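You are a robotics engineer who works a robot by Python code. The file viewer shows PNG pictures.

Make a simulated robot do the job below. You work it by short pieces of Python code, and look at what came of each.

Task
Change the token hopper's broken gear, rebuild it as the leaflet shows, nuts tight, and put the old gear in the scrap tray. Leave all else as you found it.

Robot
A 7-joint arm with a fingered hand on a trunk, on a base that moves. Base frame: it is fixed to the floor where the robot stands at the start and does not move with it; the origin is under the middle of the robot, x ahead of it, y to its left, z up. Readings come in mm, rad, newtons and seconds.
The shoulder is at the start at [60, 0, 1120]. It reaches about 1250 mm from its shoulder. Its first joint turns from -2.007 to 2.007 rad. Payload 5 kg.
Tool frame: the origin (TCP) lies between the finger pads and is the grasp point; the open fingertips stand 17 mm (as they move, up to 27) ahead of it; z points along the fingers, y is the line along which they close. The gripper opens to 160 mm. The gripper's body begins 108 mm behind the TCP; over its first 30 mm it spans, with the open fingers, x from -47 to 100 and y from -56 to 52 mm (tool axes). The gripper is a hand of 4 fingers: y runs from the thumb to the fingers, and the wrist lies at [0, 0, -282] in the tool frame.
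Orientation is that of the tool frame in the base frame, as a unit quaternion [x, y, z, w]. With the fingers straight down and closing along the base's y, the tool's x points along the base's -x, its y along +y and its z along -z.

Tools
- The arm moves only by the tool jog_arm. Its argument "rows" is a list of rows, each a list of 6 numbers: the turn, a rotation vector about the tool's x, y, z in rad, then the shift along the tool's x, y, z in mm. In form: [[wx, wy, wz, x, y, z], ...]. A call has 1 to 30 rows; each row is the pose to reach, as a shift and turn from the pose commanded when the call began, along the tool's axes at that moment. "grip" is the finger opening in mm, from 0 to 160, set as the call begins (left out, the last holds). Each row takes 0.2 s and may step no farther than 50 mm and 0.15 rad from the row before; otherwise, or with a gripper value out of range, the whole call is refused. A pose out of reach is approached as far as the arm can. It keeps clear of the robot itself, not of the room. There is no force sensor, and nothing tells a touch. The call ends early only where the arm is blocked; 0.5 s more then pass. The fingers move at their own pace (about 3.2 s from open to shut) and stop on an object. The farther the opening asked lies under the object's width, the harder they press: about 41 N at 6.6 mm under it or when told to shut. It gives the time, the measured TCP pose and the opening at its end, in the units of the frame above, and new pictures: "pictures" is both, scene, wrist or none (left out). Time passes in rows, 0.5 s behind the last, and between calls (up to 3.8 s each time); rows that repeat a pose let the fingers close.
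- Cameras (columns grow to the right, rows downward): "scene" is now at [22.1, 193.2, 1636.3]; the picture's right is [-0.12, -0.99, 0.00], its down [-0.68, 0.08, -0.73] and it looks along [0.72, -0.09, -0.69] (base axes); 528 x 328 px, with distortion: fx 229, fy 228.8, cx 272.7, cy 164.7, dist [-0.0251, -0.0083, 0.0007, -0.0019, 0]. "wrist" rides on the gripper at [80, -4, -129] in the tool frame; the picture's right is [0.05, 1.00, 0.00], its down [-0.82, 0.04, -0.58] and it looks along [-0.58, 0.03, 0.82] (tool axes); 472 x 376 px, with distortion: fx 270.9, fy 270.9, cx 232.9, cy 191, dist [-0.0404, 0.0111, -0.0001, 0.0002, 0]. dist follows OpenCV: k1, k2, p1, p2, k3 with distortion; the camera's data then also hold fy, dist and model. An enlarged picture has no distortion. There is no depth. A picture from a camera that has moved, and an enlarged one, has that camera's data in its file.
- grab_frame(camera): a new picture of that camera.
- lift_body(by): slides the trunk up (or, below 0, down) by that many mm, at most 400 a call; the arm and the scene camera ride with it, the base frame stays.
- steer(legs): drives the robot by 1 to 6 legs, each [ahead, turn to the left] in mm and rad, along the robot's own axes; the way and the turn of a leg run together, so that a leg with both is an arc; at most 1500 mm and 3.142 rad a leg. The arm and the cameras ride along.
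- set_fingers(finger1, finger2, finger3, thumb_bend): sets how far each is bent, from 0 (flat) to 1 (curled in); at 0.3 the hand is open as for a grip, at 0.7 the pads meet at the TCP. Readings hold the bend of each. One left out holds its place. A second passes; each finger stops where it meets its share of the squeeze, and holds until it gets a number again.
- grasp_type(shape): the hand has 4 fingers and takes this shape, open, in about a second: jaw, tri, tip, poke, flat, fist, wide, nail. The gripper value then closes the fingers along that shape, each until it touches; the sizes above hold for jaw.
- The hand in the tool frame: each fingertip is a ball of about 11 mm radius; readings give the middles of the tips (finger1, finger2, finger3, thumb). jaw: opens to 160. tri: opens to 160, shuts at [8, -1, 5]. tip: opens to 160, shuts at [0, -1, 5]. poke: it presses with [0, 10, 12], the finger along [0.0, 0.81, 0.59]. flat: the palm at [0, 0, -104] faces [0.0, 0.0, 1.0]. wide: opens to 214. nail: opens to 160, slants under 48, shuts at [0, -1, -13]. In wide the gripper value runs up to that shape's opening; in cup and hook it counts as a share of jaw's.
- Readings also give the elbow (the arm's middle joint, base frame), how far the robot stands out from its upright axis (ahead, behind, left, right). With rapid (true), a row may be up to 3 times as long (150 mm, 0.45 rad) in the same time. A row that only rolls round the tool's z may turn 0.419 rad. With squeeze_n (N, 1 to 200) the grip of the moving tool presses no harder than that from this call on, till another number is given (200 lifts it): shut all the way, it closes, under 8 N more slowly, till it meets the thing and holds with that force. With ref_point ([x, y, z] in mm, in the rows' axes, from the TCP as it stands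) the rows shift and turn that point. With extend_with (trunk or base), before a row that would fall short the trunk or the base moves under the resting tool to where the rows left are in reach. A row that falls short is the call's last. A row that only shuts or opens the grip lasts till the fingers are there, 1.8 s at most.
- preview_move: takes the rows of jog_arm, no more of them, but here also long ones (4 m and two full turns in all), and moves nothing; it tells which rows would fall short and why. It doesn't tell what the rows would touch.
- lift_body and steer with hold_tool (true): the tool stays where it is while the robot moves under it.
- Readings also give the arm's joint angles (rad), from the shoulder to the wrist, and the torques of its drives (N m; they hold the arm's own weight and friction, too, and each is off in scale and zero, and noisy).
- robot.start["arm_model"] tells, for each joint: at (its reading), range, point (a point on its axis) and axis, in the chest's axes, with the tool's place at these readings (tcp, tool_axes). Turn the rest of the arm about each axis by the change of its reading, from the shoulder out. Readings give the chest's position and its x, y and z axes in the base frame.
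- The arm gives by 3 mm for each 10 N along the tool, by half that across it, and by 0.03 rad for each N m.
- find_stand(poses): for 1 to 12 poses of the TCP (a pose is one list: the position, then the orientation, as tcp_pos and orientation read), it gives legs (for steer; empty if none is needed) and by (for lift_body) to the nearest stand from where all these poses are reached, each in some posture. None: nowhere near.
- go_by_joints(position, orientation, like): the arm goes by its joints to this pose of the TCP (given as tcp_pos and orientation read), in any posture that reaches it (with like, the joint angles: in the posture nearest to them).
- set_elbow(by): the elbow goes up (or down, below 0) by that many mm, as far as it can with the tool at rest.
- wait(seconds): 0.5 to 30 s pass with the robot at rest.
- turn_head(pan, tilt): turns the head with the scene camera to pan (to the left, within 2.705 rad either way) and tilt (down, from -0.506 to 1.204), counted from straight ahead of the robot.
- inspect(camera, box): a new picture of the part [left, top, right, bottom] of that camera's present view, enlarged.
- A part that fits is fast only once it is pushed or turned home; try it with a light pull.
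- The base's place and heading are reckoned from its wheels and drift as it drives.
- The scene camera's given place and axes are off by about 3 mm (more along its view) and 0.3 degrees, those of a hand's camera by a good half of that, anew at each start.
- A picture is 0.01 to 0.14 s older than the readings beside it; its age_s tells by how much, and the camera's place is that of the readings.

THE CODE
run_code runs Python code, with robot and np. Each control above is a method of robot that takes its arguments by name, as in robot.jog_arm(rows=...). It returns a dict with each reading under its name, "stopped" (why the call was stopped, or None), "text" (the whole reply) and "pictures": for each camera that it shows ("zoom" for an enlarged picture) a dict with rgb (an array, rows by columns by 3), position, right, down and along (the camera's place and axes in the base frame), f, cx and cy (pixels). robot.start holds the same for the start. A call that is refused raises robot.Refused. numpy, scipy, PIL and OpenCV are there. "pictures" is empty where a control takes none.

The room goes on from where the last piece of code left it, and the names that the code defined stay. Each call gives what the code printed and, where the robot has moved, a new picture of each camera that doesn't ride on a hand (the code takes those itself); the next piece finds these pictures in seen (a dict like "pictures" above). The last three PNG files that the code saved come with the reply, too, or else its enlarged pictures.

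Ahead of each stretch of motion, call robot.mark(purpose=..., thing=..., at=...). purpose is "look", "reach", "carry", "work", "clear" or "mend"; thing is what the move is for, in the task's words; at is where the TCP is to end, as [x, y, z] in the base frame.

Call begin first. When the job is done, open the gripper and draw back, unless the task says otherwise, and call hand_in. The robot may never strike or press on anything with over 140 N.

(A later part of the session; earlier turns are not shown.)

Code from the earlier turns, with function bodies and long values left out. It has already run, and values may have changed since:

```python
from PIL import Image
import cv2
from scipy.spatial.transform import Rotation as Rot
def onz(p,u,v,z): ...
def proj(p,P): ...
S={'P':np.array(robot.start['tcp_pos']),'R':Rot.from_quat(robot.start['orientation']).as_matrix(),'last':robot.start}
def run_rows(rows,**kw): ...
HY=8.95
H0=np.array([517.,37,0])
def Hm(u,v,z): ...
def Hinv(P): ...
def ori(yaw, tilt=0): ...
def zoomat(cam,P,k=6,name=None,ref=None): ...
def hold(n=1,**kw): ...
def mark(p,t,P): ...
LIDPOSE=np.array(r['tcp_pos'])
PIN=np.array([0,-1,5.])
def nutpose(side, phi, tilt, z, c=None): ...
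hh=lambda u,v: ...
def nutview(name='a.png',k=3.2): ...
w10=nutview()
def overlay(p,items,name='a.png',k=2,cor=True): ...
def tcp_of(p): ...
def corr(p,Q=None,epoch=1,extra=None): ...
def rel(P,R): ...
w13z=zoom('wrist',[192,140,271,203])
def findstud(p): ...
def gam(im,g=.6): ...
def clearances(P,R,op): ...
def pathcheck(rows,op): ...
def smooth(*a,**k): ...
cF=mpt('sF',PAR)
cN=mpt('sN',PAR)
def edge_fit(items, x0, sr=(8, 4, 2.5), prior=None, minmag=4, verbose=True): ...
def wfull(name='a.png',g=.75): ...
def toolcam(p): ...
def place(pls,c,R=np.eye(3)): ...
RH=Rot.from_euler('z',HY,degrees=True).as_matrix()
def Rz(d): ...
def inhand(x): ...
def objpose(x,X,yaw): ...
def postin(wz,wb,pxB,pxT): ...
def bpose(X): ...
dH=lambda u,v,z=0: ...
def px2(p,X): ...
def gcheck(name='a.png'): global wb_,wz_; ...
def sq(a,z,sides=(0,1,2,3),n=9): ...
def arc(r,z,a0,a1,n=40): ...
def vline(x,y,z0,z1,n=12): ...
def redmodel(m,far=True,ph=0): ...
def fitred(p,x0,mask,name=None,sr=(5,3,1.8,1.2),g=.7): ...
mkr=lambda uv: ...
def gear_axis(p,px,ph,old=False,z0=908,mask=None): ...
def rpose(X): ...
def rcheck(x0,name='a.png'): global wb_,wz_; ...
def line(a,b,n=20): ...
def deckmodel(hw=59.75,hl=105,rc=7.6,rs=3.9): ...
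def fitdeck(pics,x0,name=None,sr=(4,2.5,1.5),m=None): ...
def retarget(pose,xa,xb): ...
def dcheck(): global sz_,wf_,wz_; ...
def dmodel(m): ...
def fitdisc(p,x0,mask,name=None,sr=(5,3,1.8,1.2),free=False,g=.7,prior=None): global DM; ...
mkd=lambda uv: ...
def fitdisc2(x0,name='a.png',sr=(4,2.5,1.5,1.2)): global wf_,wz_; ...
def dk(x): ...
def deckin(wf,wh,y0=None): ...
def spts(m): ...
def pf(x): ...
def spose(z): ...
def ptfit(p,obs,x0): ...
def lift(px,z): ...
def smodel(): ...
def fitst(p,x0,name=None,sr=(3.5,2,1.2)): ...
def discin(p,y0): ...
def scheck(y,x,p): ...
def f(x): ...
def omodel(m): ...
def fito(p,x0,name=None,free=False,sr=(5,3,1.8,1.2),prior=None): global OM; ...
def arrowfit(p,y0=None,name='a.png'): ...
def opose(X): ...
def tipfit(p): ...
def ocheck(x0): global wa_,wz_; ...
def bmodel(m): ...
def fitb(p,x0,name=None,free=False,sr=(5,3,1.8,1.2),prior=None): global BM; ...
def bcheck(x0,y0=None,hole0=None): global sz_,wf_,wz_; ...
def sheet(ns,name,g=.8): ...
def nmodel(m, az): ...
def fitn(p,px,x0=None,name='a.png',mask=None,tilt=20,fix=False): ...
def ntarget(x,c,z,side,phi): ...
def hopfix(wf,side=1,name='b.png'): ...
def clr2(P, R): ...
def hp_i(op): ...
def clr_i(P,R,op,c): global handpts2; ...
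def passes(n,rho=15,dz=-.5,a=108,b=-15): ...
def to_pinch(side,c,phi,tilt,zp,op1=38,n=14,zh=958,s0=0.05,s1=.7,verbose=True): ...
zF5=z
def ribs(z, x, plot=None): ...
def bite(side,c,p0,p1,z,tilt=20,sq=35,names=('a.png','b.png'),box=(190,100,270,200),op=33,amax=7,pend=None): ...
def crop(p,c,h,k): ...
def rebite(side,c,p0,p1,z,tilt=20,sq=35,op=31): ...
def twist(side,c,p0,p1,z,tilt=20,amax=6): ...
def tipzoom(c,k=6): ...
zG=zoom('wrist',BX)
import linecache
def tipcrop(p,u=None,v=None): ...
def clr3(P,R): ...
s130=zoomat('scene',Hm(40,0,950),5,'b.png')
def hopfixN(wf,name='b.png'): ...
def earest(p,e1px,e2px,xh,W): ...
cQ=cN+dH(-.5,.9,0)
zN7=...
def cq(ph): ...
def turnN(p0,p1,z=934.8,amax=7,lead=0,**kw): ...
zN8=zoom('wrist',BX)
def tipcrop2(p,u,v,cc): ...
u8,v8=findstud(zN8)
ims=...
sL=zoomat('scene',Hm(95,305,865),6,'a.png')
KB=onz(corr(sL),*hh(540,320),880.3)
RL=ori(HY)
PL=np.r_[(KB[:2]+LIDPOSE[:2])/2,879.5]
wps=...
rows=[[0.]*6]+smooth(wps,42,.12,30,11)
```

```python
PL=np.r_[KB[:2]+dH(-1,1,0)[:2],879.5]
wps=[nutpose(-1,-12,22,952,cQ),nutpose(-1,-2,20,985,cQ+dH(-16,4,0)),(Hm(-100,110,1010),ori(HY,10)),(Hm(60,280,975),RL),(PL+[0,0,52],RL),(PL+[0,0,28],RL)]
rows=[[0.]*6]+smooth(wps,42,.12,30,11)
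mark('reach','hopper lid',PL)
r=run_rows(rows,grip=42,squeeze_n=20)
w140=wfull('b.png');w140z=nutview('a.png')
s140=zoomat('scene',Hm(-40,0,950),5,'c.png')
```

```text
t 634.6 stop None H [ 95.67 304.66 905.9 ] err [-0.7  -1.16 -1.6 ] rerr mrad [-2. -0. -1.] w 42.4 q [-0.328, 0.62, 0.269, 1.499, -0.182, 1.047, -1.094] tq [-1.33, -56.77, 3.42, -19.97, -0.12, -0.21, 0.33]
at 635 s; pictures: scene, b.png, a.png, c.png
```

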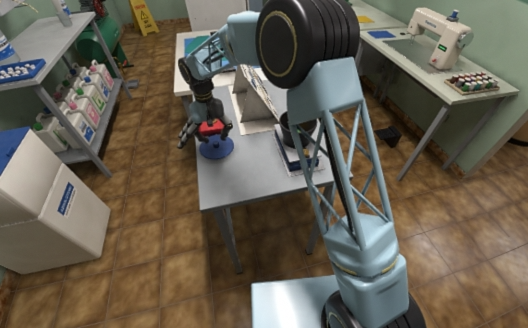

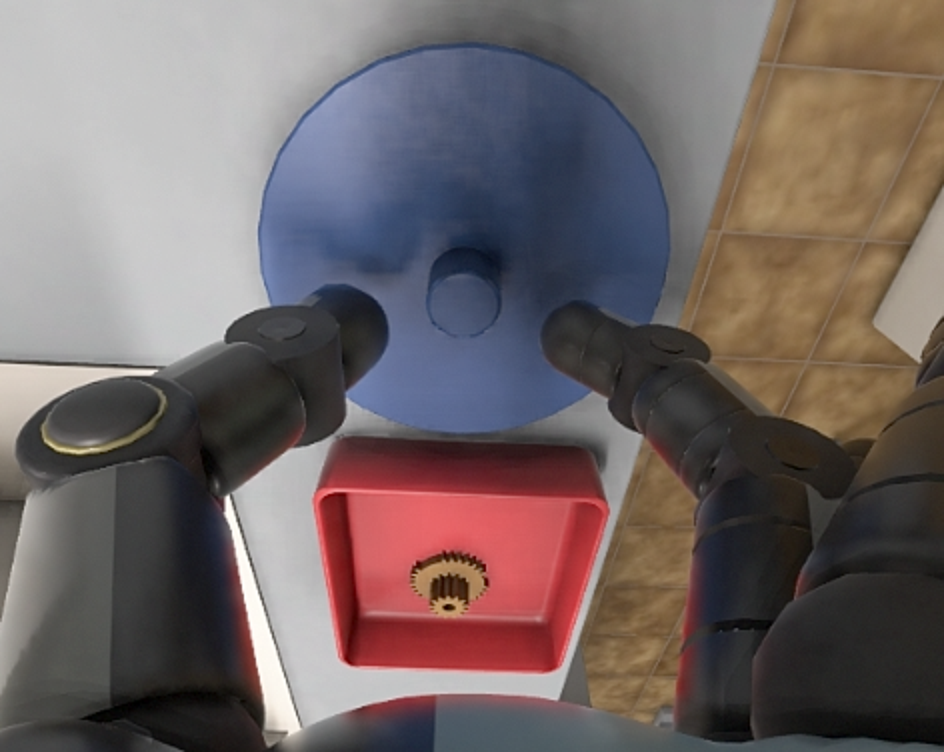

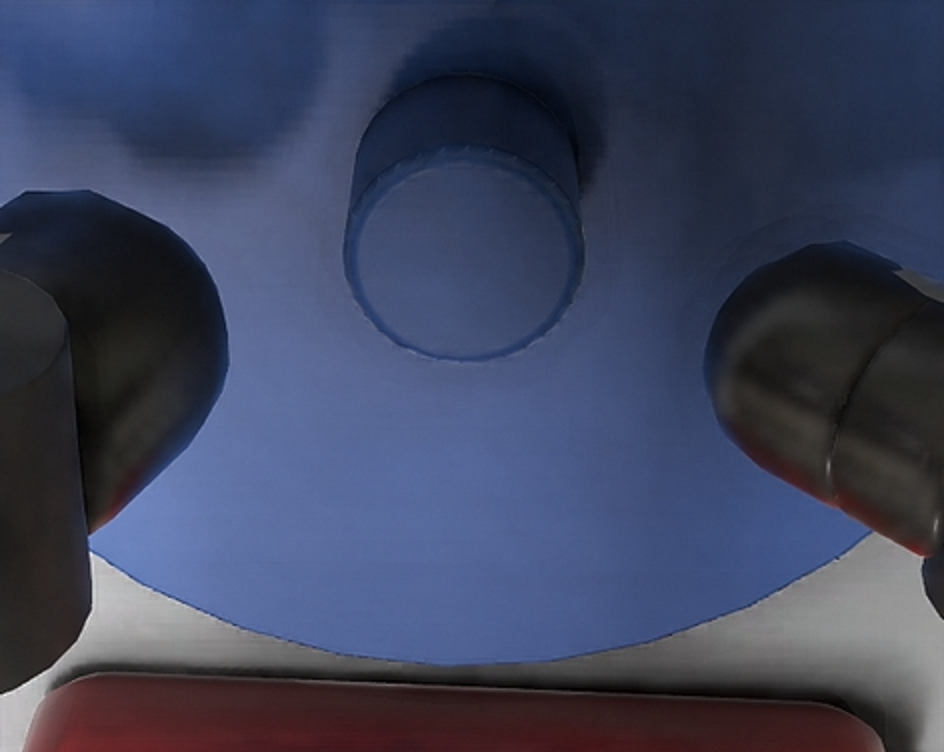

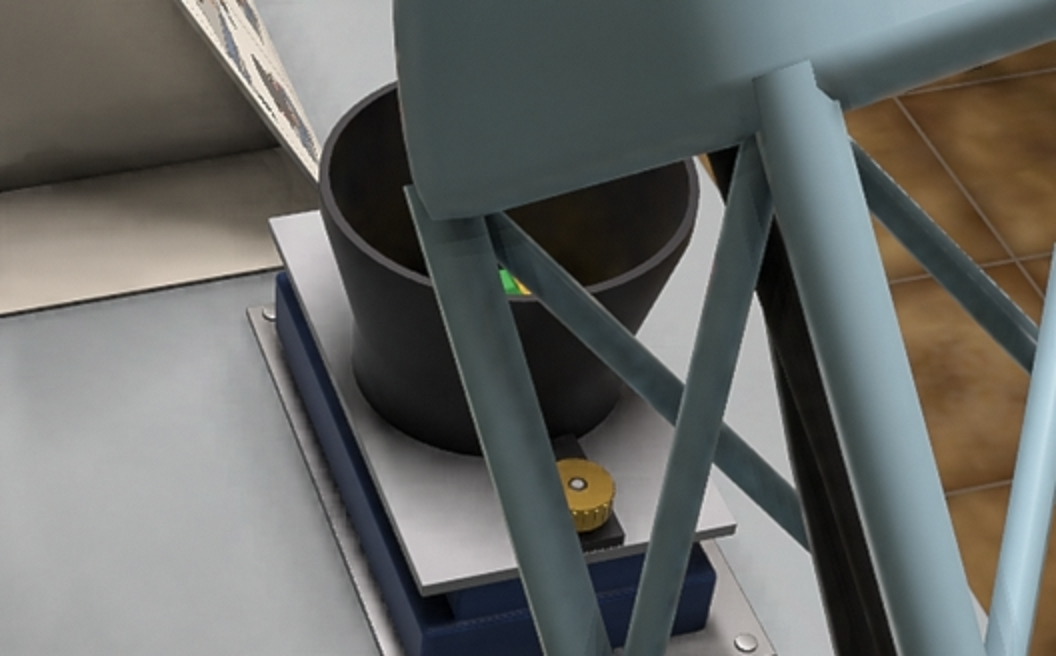

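```python
q=corr(w140);qz=corr(w140z);Pt,Rt=tcp_of(w140)
k0=onz(qz,*hh(464,255),880.3)
def lidmod(rl): return [arc(rl,-20.5,100+HY,260+HY,50),arc(rl,-20.2,-45+HY,50+HY,30)]
y=edge_fit([(q,lambda x:place([arc(x[3],-21.5,100+HY,260+HY,50),arc(x[3],-20.5,-40+HY,45+HY,30)],x[:3]),None),(qz,lambda x:place([arc(12,-.7,-100+HY,100+HY,40),arc(12,-20,130+HY,230+HY,20)],x[:3]),None)],list(k0)+[69],sr=(4,2.5,1.3),minmag=2)
overlay(w140,[(p_,(0,255,0)) for p_ in place([arc(y[3],-21,0,360,80),arc(12,-.7,0,360,40)],y[:3])],'a.png')
dK=y[:3]-(Pt+Rt@PIN);print(Hinv(k0),Hinv(y[:3]),y[3],'knob top-pinch',RH.T@dK,RH.T@(k0-(Pt+Rt@PIN)))
```

```text
fit [566.57 357.18 881.3   70.26] n [80, 55] med 0.2
[ 97.35 303.82 880.3 ] [ 97.42 303.74 881.3 ] 70.2567143229354 knob top-pinch [  0.93   0.89 -20.09] [  0.86   0.96 -21.09]
at 635 s; pictures: a.png
```

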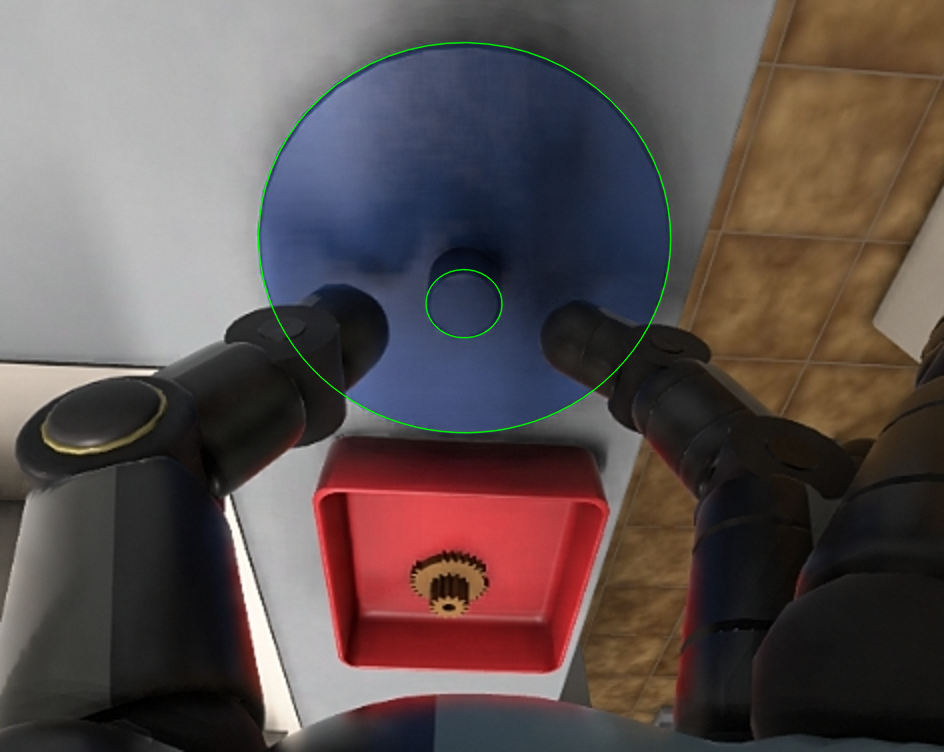

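```python
P=S['P']+dH(.7,.7,0)
r=run_rows([rel(P-[0,0,z],RL) for z in (6,15,22.5,25.6)],grip=36)
w141z=nutview(None)
r=hold(4,grip=0,squeeze_n=20);print(r['fingertips'])
w142z=nutview('a.png')
if 17<r['gripper_width']<25:
    mark('carry','hopper lid',Hm(0,0,1029))
    P=S['P'].copy();r=run_rows([rel(P+[0,0,z],RL) for z in (3,9,18,30)])
w143=wfull('b.png');w143z=nutview('c.png')
```

```text
t 635.7 stop None H [ 97.69 305.85 880.9 ] err [ 0.53 -0.47 -1.  ] rerr mrad [-2. -2. -1.] w 35.3 q [-0.332, 0.644, 0.265, 1.515, -0.188, 1.005, -1.087] tq [-0.73, -58.78, 3.57, -20.41, -0.11, -0.19, 0.34]
t 637.7 stop None H [ 97.59 305.86 880.8 ] err [ 0.43 -0.47 -1.1 ] rerr mrad [ 0. -2. -1.] w 20.7 q [-0.332, 0.644, 0.265, 1.517, -0.188, 1.005, -1.087] tq [-1.12, -58.34, 3.78, -20.72, -0.28, -0.08, 0.33]
[[29.5, 100.0, 3.3], [-0.5, 19.1, 5.8], [-29.9, 99.8, 3.1], [0.3, -21.4, 4.1]]
t 638.9 stop None H [ 97.32 307.84 910.5 ] err [-0.17  1.43 -1.4 ] rerr mrad [ 0. -2. -1.] w 20.7 q [-0.328, 0.618, 0.272, 1.494, -0.182, 1.054, -1.094] tq [-1.3, -56.8, 4.0, -22.05, -0.18, -0.03, 0.4]
at 639 s; pictures: scene, a.png, b.png, c.png
```

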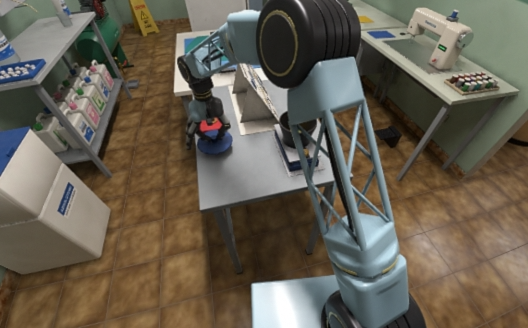

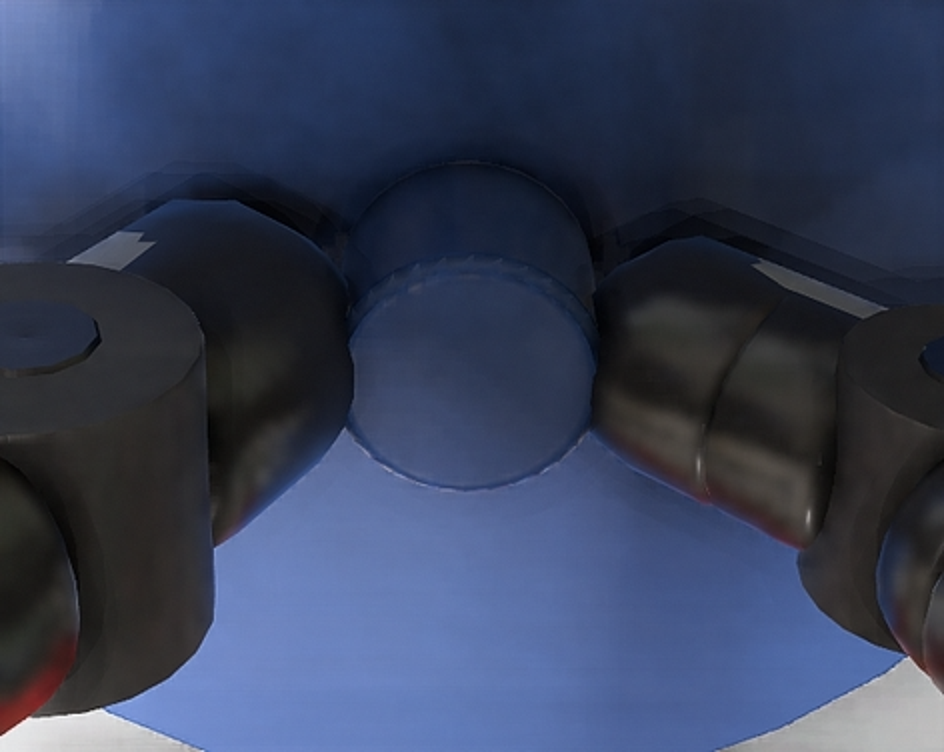

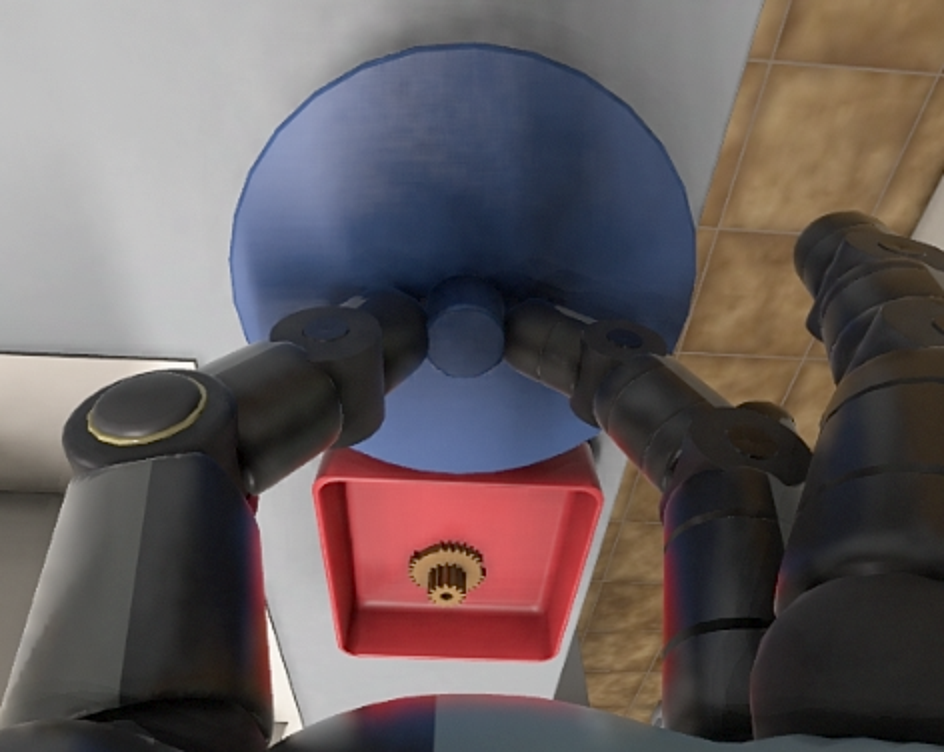

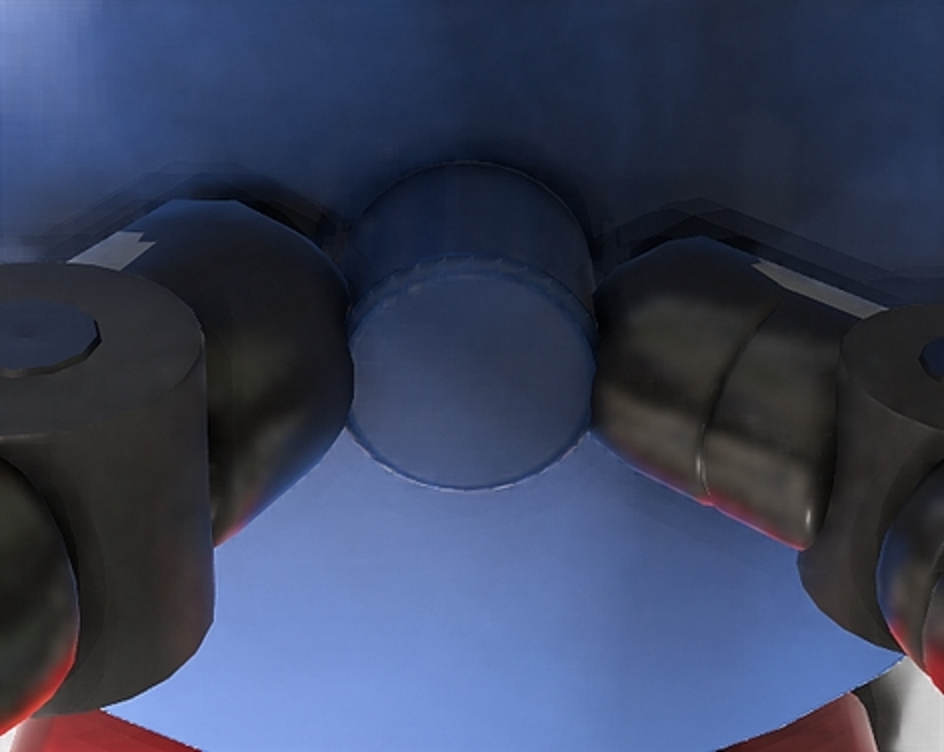

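```python
def fitlid(p,pz,x0,name='a.png'):
    q=toolcam(p);qz=toolcam(pz)
    def pose(x): return inhand(list(x[:5])+[0])
    m1=lambda x:place([arc(70.2,-21.5,90,270,60),arc(70.2,-20.5,-28,28,24)],*pose(x))
    m2=lambda x:place([arc(12,-.7,-55,55,30),arc(12,-20,135,225,20)],*pose(x))
    x=edge_fit([(q,m1,None),(qz,m2,None)],list(x0),sr=(4,2.5,1.3),minmag=2)
    if name:
        im=np.array(Image.fromarray(gam(p['rgb'],.7)).resize((944,752),Image.BICUBIC))
        for pl in m1(x)+m2(x): cv2.polylines(im,[np.round(((proj(q,pl)+.5)*2-.5)*8).astype(np.int32)],False,(255,0,0),1,cv2.LINE_AA,3)
        Image.fromarray(im).save(name)
    return np.r_[x[:5],0]
xl=fitlid(w143,w143z,[0,0,0,0,0]);print(xl)
qs=corr(s130)
yb=edge_fit([(qs,lambda x:place([arc(x[2],0,-80+HY,80+HY,50),arc(x[3],0,100+HY,260+HY,50),arc(x[3],0,-70+HY,70+HY,40)],np.r_[x[:2],1006.5]),None)],list(H0[:2])+[68,65],sr=(4,2.5,1.2),minmag=2)
overlay(s130,[(p_,(0,255,0)) for p_ in place([arc(yb[2],0,0,360,80),arc(yb[3],0,0,360,80)],np.r_[yb[:2],1006.5])],'b.png');print('bowl',Hinv(np.r_[yb[:2],1006.5]),yb[2:])
CB=Hm(0,.9,0)
A=objpose(xl,[CB[0],CB[1],1047.5],0);print(Hinv(A[0]),Rot.from_matrix(RL.T@A[1]).as_rotvec()*57.3)
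wps=[(S['P']+dH(-18,-25,70),RL),(Hm(25,150,1066),A[1]),(A[0]+dH(0,6,14),A[1]),A]
rows=smooth(wps,38,.1,35,9);print(len(rows),pathcheck(rows,22))
for l in rows:
    W=Hinv(S['P']+S['R']@np.array(l[3:]));print(W.round(),'rim gap',round(np.hypot(*W[:2])-138),'plug over rim',round(W[2]-30.5-1006.5),'leaflet',round(147-W[0]-70))
```

```text
fit [0.3  0.33 0.1  0.86 0.2 ] n [84, 44] med 0.2
[0.3  0.33 0.1  0.86 0.2  0.  ]
fit [522.13  42.13  66.65  66.39] n [125] med 0.2
bowl [   1.76    0.29 1006.5 ] [66.65 66.39]
[   0.3     0.57 1047.6 ] [-0.86 -0.2   0.  ]
14 {'bowl': 43, 'leaf': 50, 'rib': 128, 'sens': 103, 'deck': 115}
[ 95. 304. 920.] rim gap 180 plug over rim -117 leaflet -18
[ 91. 298. 936.] rim gap 173 plug over rim -101 leaflet -14
[ 85. 289. 960.] rim gap 163 plug over rim -77 leaflet -8
[ 75. 270. 987.] rim gap 142 plug over rim -50 leaflet 2
[  63.  242. 1007.] rim gap 112 plug over rim -30 leaflet 14
[  51.  212. 1026.] rim gap 80 plug over rim -11 leaflet 26
[  39.  183. 1045.] rim gap 49 plug over rim 8 leaflet 38
[  27.  152. 1060.] rim gap 16 plug over rim 23 leaflet 50
[  19.  116. 1065.] rim gap -20 plug over rim 28 leaflet 58
[  13.   80. 1064.] rim gap -57 plug over rim 27 leaflet 64
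[   7.   46. 1063.] rim gap -92 plug over rim 26 leaflet 70
[   3.   20. 1061.] rim gap -118 plug over rim 24 leaflet 74
[   0.    4. 1056.] rim gap -134 plug over rim 19 leaflet 77
[   0.    1. 1048.] rim gap -137 plug over rim 11 leaflet 77
at 639 s; pictures: a.png, b.png
```

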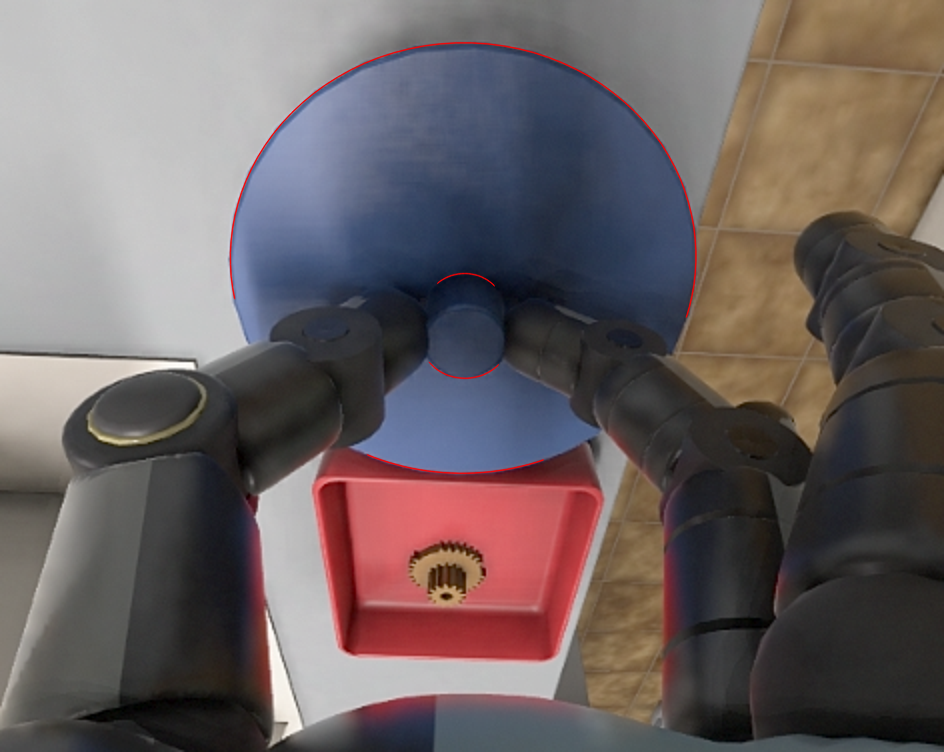

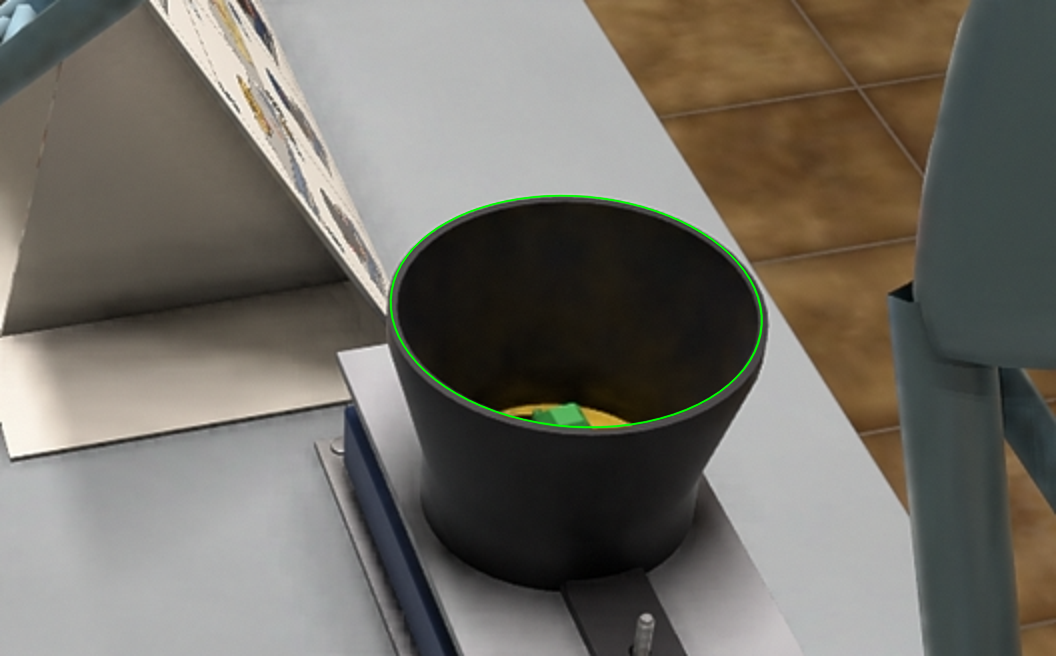

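```python
r=run_rows(rows)
w144=wfull(None);w144z=nutview(None);xl2=fitlid(w144,w144z,xl[:5]);print(xl2)
s144=zoomat('scene',Hm(0,0,1005),6,'b.png')
```

```text
t 642.1 stop None H [   0.51   -0.34 1046.8 ] err [ 0.36 -0.86 -0.8 ] rerr mrad [-1.  0. -1.] w 20.7 q [0.11, 0.248, 0.209, 1.738, -0.042, 1.159, -1.628] tq [-0.81, -41.11, 0.22, -20.91, -0.23, -0.03, 0.31]
fit [0.12 0.42 0.09 1.05 0.23] n [83, 40] med 0.21
[0.12 0.42 0.09 1.05 0.23 0.  ]
at 642 s; pictures: scene, a.png, b.png
```

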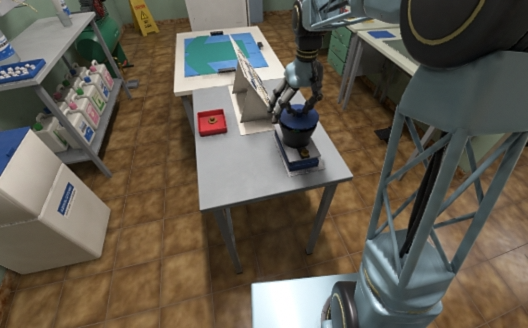

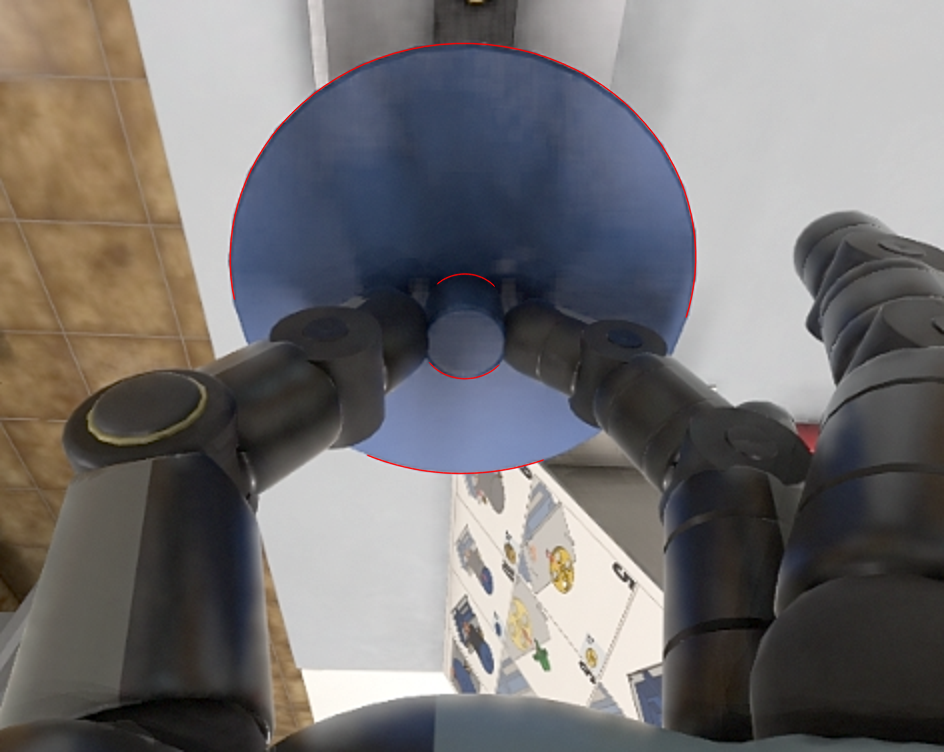

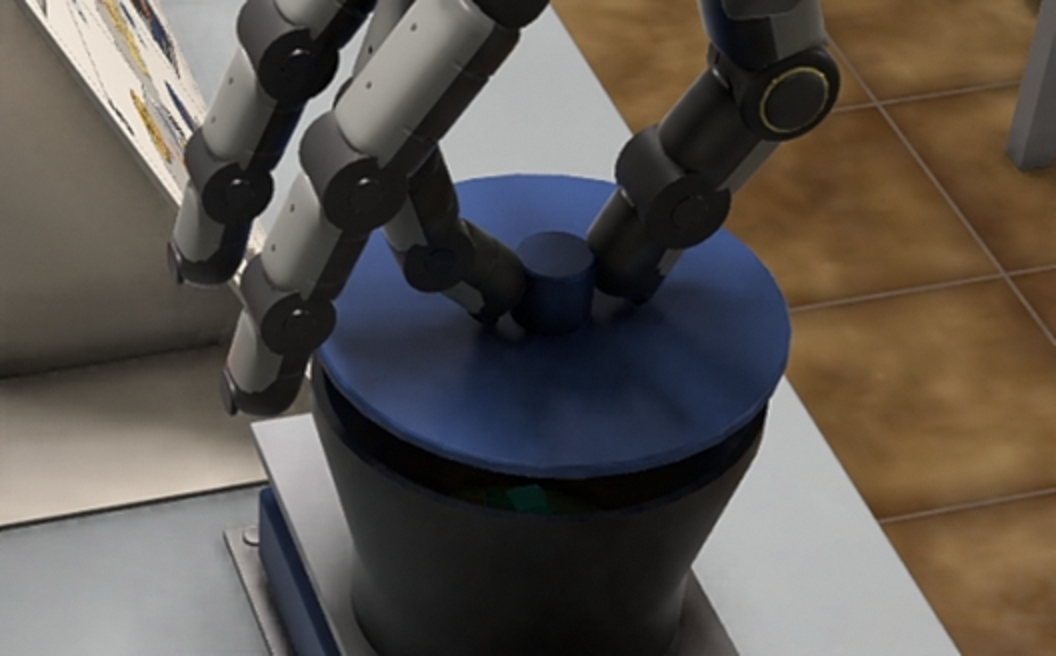

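```python
qs=corr(s144);az=np.degrees(np.arctan2(*(qs['position']-H0)[[1,0]]))
Pt,Rt=tcp_of(w144);kt=Pt+Rt@xl2[:3];print('by arm',Hinv(kt))
ml=lambda x:place([arc(70.2,-22.6,az-40,az+85,50),arc(70.2,-20.3,az+100,az+135,16),arc(70.2,-20.3,az+168,az+195,14),arc(12,-.5,az+120,az+240,16)],x[:3])
yl=edge_fit([(qs,ml,None)],list(kt),sr=(4,2.5,1.2),minmag=2)
yl2=edge_fit([(qs,lambda x:ml(np.r_[x[:2],kt[2]]),None)],list(kt[:2]),sr=(4,2.5,1.2),minmag=2)
print('lid',Hinv(yl[:3]),Hinv(np.r_[yl2[:2],kt[2]]))
mb=lambda x:place([arc(68,0,az-75,az+75,50),arc(65,0,az-65,az+65,40)],np.r_[x[:2],1006.5])
g=dict(qs);g['rgb']=gam(qs['rgb'],.5)
yb=edge_fit([(g,mb,None)],list(H0[:2]),sr=(1.8,1.2),minmag=1);print('rim',Hinv(np.r_[yb[:2],1006.5]))
o=dict(s144);o['rgb']=gam(s144['rgb'],.55);overlay(o,[(p_,(0,255,0)) for p_ in ml(np.r_[yl2[:2],kt[2]])]+[(p_,(255,0,0)) for p_ in mb(yb)],'a.png')
q3=corr(s130);mb3=lambda x:place([arc(x[2],0,0,360,90),arc(x[3],0,0,360,90)],np.r_[x[:2],1006.5])
y3=edge_fit([(q3,mb3,None)],list(H0[:2])+[68,65.2],sr=(1.6,1.1),minmag=2);print('rim earlier',Hinv(np.r_[y3[:2],1006.5]),y3[2:])
```

```text
by arm [  -1.16   -1.63 1046.4 ]
fit [ 515.62   42.56 1050.61] n [94] med 0.18
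fit [520.72  40.79] n [92] med 0.38
lid [  -4.59    1.79 1050.61] [   0.15   -0.8  1046.4 ]
fit [519.88  42.19] n [90] med 0.17
rim [  -0.45    0.72 1006.5 ]
fit [519.95  41.9   68.25  64.65] n [178] med 0.13
rim earlier [  -0.43    0.43 1006.5 ] [68.25 64.65]
at 642 s; pictures: a.png
```

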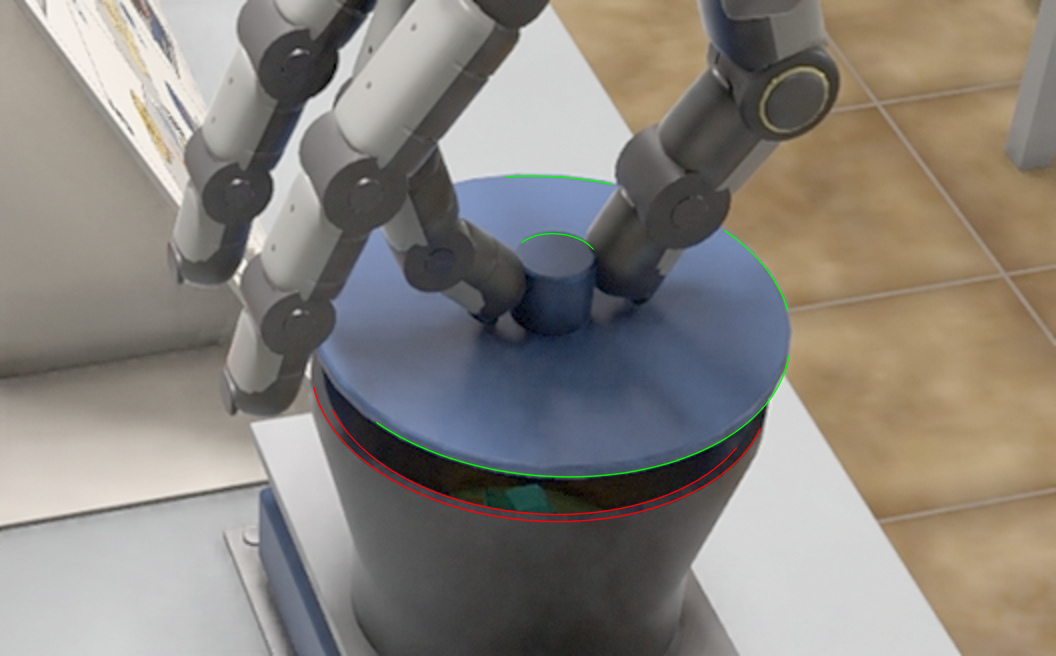

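```python
T0=np.array(r['joint torques']);P=S['P']+dH(0,1.,0);RA=S['R'].copy()
r=run_rows([rel(P-[0,0,z],RA) for z in (3,7,10,13,15.5,17.3)])
print(np.array(r['joint torques'])-T0)
w145=wfull(None);w145z=nutview(None);xl3=fitlid(w145,w145z,xl2[:5]);print(xl3)
s145=zoomat('scene',Hm(0,0,1005),6,'b.png')
Pt,Rt=tcp_of(w145);print(Hinv(Pt+Rt@xl3[:3]))
```

```text
t 643.6 stop None H [   0.86    0.52 1030.3 ] err [ 0.73 -0.95  0.  ] rerr mrad [-1.  0. -1.] w 20.7 q [0.106, 0.26, 0.209, 1.761, -0.045, 1.124, -1.623] tq [-1.73, -40.92, 1.5, -20.91, -0.22, -0.07, 0.43]
[-0.92  0.19  1.28  0.    0.01 -0.04  0.12]
fit [0.15 0.4  0.06 1.02 0.17] n [83, 39] med 0.21
[0.15 0.4  0.06 1.02 0.17 0.  ]
[   0.2     0.33 1030.4 ]
at 644 s; pictures: scene, a.png, b.png
```

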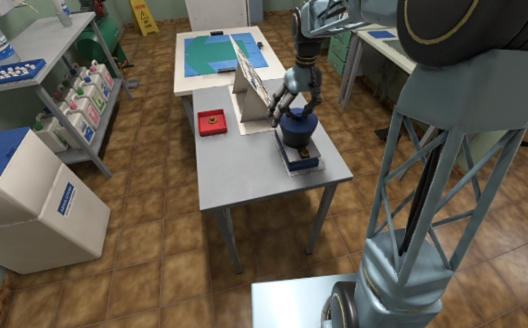

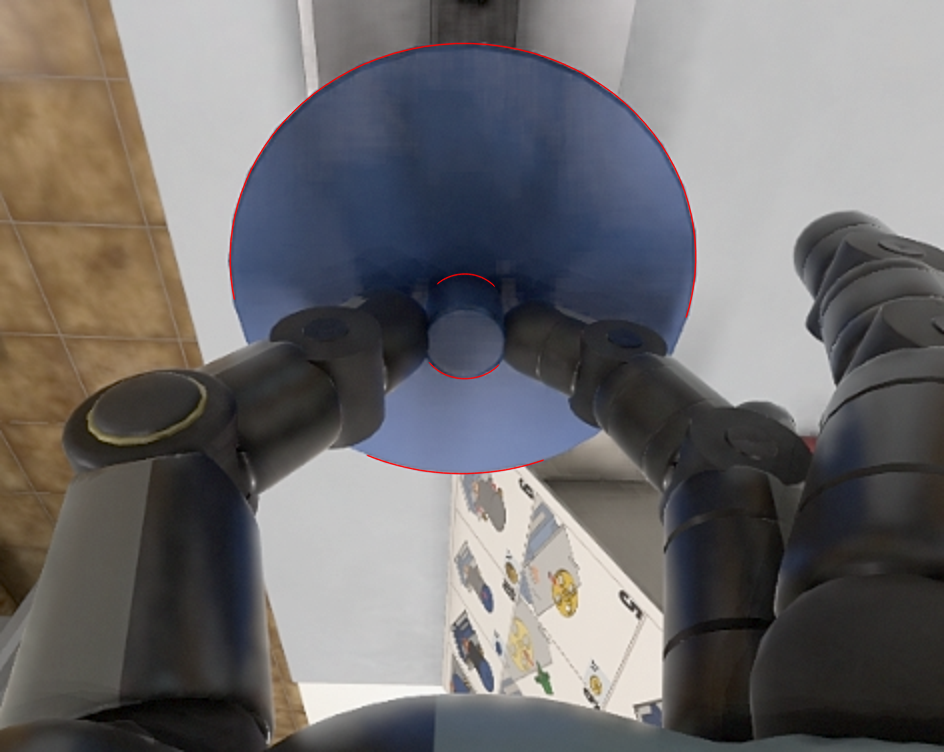

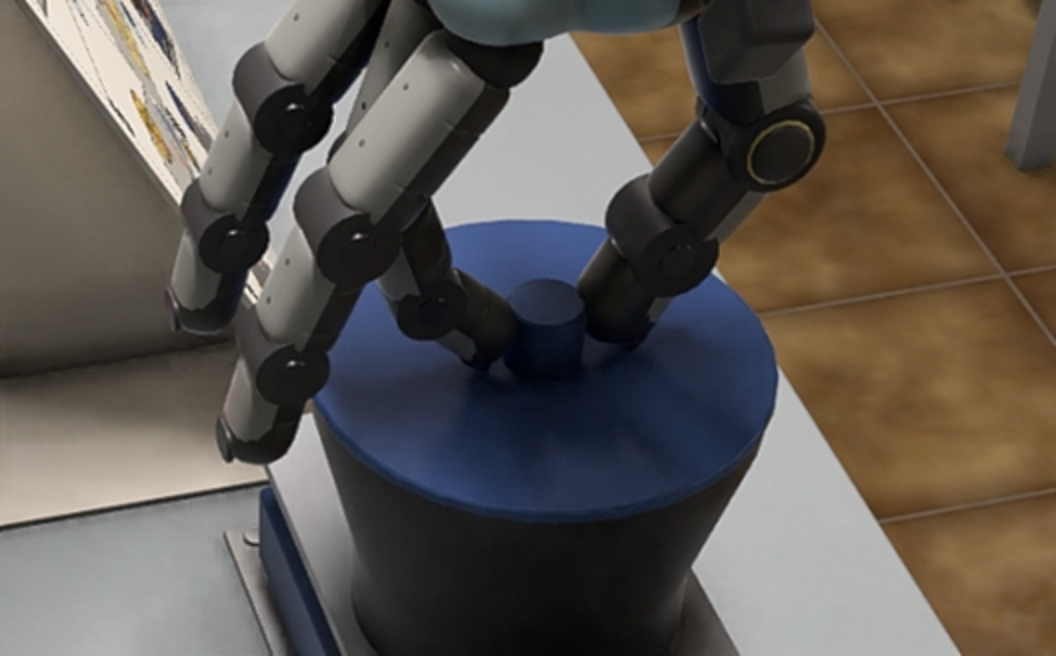

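```python
P=S['P'].copy()
r=run_rows([rel(P-[0,0,z],RA) for z in (1.5,3.0)])
print(np.array(r['joint torques'])-T0)
w146=wfull(None);w146z=nutview(None);xl4=fitlid(w146,w146z,xl3[:5],name=None);print(xl4)
s146=zoomat('scene',Hm(0,0,1005),6,'b.png')
Pt,Rt=tcp_of(w146);print(Hinv(Pt+Rt@xl4[:3]))
sheet(['z1','z2','z3','w1','w2','w2a','w2b','s2a','s2b'],'a.png')
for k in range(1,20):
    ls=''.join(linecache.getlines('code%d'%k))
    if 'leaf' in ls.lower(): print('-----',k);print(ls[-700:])
```

```text
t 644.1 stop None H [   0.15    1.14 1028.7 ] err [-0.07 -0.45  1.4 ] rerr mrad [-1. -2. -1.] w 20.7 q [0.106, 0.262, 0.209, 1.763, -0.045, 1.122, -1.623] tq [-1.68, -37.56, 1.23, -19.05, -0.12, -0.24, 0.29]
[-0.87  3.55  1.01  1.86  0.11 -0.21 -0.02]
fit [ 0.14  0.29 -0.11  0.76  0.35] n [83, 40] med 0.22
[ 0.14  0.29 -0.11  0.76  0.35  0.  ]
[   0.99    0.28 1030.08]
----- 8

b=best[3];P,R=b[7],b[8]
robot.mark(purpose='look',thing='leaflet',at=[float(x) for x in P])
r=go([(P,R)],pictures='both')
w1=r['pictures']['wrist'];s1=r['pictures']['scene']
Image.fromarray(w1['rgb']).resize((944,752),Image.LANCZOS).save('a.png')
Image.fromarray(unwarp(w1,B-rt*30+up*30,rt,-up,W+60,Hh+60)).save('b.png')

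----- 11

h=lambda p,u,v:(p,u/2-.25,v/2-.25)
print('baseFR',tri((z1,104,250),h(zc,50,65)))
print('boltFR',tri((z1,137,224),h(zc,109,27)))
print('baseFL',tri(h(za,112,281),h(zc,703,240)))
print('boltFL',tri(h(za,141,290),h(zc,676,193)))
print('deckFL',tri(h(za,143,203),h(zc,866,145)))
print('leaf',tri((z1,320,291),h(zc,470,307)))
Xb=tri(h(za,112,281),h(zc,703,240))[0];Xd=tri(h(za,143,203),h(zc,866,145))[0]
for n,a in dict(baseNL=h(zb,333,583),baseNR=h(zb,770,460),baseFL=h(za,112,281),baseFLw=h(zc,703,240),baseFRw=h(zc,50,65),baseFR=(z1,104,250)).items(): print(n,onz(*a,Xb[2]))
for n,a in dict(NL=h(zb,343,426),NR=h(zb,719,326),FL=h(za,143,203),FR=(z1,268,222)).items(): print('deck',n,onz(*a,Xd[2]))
at 644 s; pictures: scene, b.png, a.png
```

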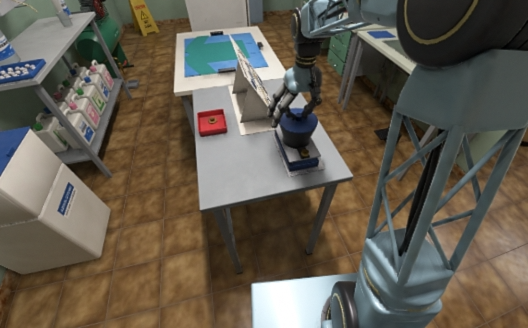

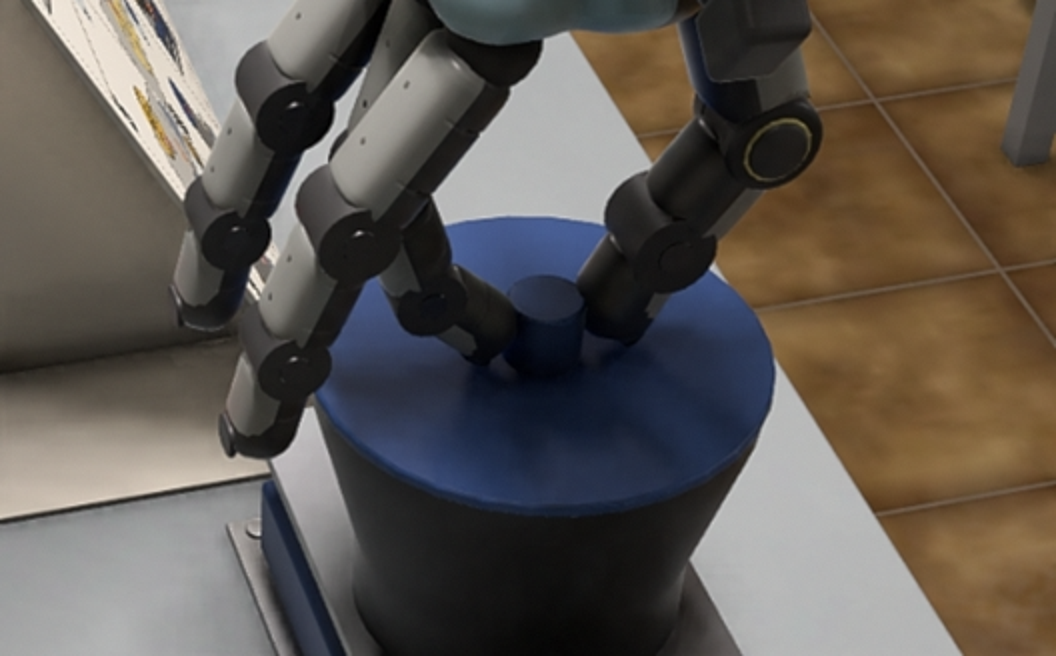

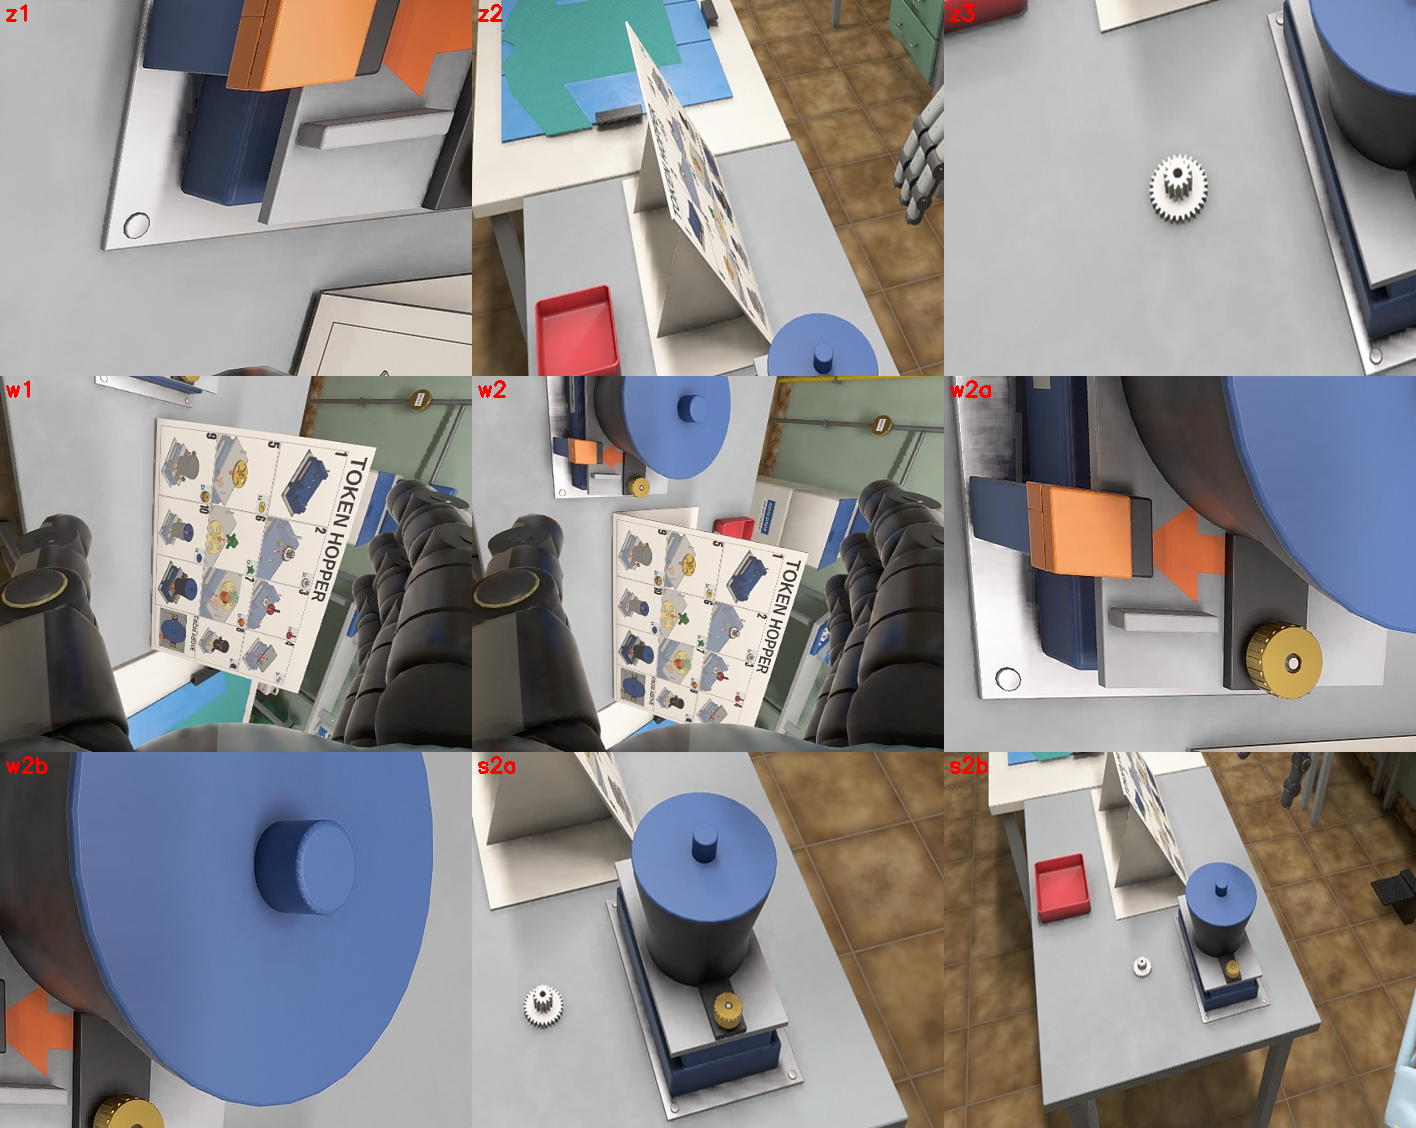

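```python
P=S['P'].copy()
mark('work','hopper lid',P-[0,0,3])
r=run_rows([rel(P-[0,0,z],RA) for z in (1.5,3.0)])
print(np.array(r['joint torques'])-T0)
w147=wfull(None);w147z=nutview(None);xl5=fitlid(w147,w147z,xl4[:5],name=None);print(xl5)
s147=zoomat('scene',Hm(0,0,1005),6,'b.png')
for s_ in (s145,s146,s147):
    qs=corr(s_);yy=edge_fit([(qs,lambda x:ml(np.r_[Hm(-.45,x[0],0)[:2],x[1]]),None)],[.5,1029.5],sr=(4,2.5,1.2),minmag=2)
```

```text
t 644.7 stop None H [  -0.15    1.19 1028.3 ] err [-0.37 -0.45  4.  ] rerr mrad [-1. -2. -1.] w 20.6 q [0.106, 0.262, 0.209, 1.765, -0.045, 1.119, -1.623] tq [-1.71, -32.68, 1.02, -14.57, -0.27, -0.09, 0.39]
[-0.9   8.43  0.8   6.34 -0.04 -0.06  0.08]
fit [ 0.07  0.43 -0.51  0.79  0.35] n [84, 41] med 0.22
[ 0.07  0.43 -0.51  0.79  0.35  0.  ]
fit [   0.67 1030.79] n [91] med 0.27
fit [   0.8  1030.24] n [93] med 0.18
fit [   0.55 1029.81] n [93] med 0.3
at 645 s; pictures: scene, b.png
```

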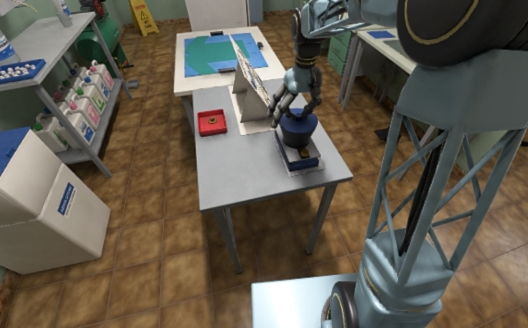

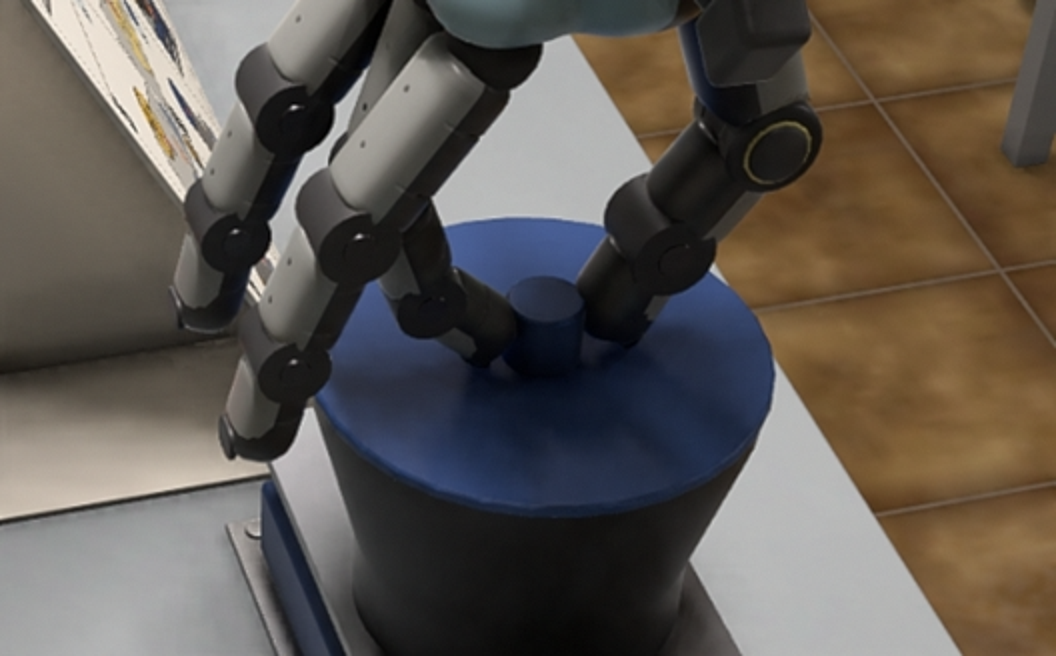

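```python
P=S['P'].copy();E=Hm(-100,-130,1140)
mark('clear','hopper lid',E)
rows=[rel(P+[0,0,z],RA) for z in (3.5,4.2,5,7)]
keep=(S['P'].copy(),S['R'].copy());S['P']=P+[0,0,7]
more=smooth([(P+[0,0,70],RA),(E,RL)],34,.1,35,8);Pm=S['P'].copy();S['P'],S['R']=keep
rows+=[rel(Pm+RA@np.array(l[3:]),RA@Rot.from_rotvec(l[:3]).as_matrix()) for l in more]
print(len(rows),pathcheck(rows[5:],60))
r=run_rows(rows,grip=100,squeeze_n=200)
wE=wfull('a.png');sE=zoomat('scene',Hm(0,0,930),4,'b.png');sE2=zoomat('scene',Hm(150,200,880),2.4,'c.png')
```

```text
14 {'bowl': 42, 'leaf': 105, 'rib': 134, 'sens': 106, 'deck': 122}
t 648.0 stop None H [-101.18 -131.1  1140.  ] err [-0.98 -1.27  0.  ] rerr mrad [ 2. -6.  1.] w 96.1 q [0.291, 0.065, 0.101, 1.761, -0.003, 1.311, -1.93] tq [-1.72, -31.2, -0.13, -22.56, -0.15, -0.18, 0.37]
at 648 s; pictures: scene, a.png, b.png, c.png
```

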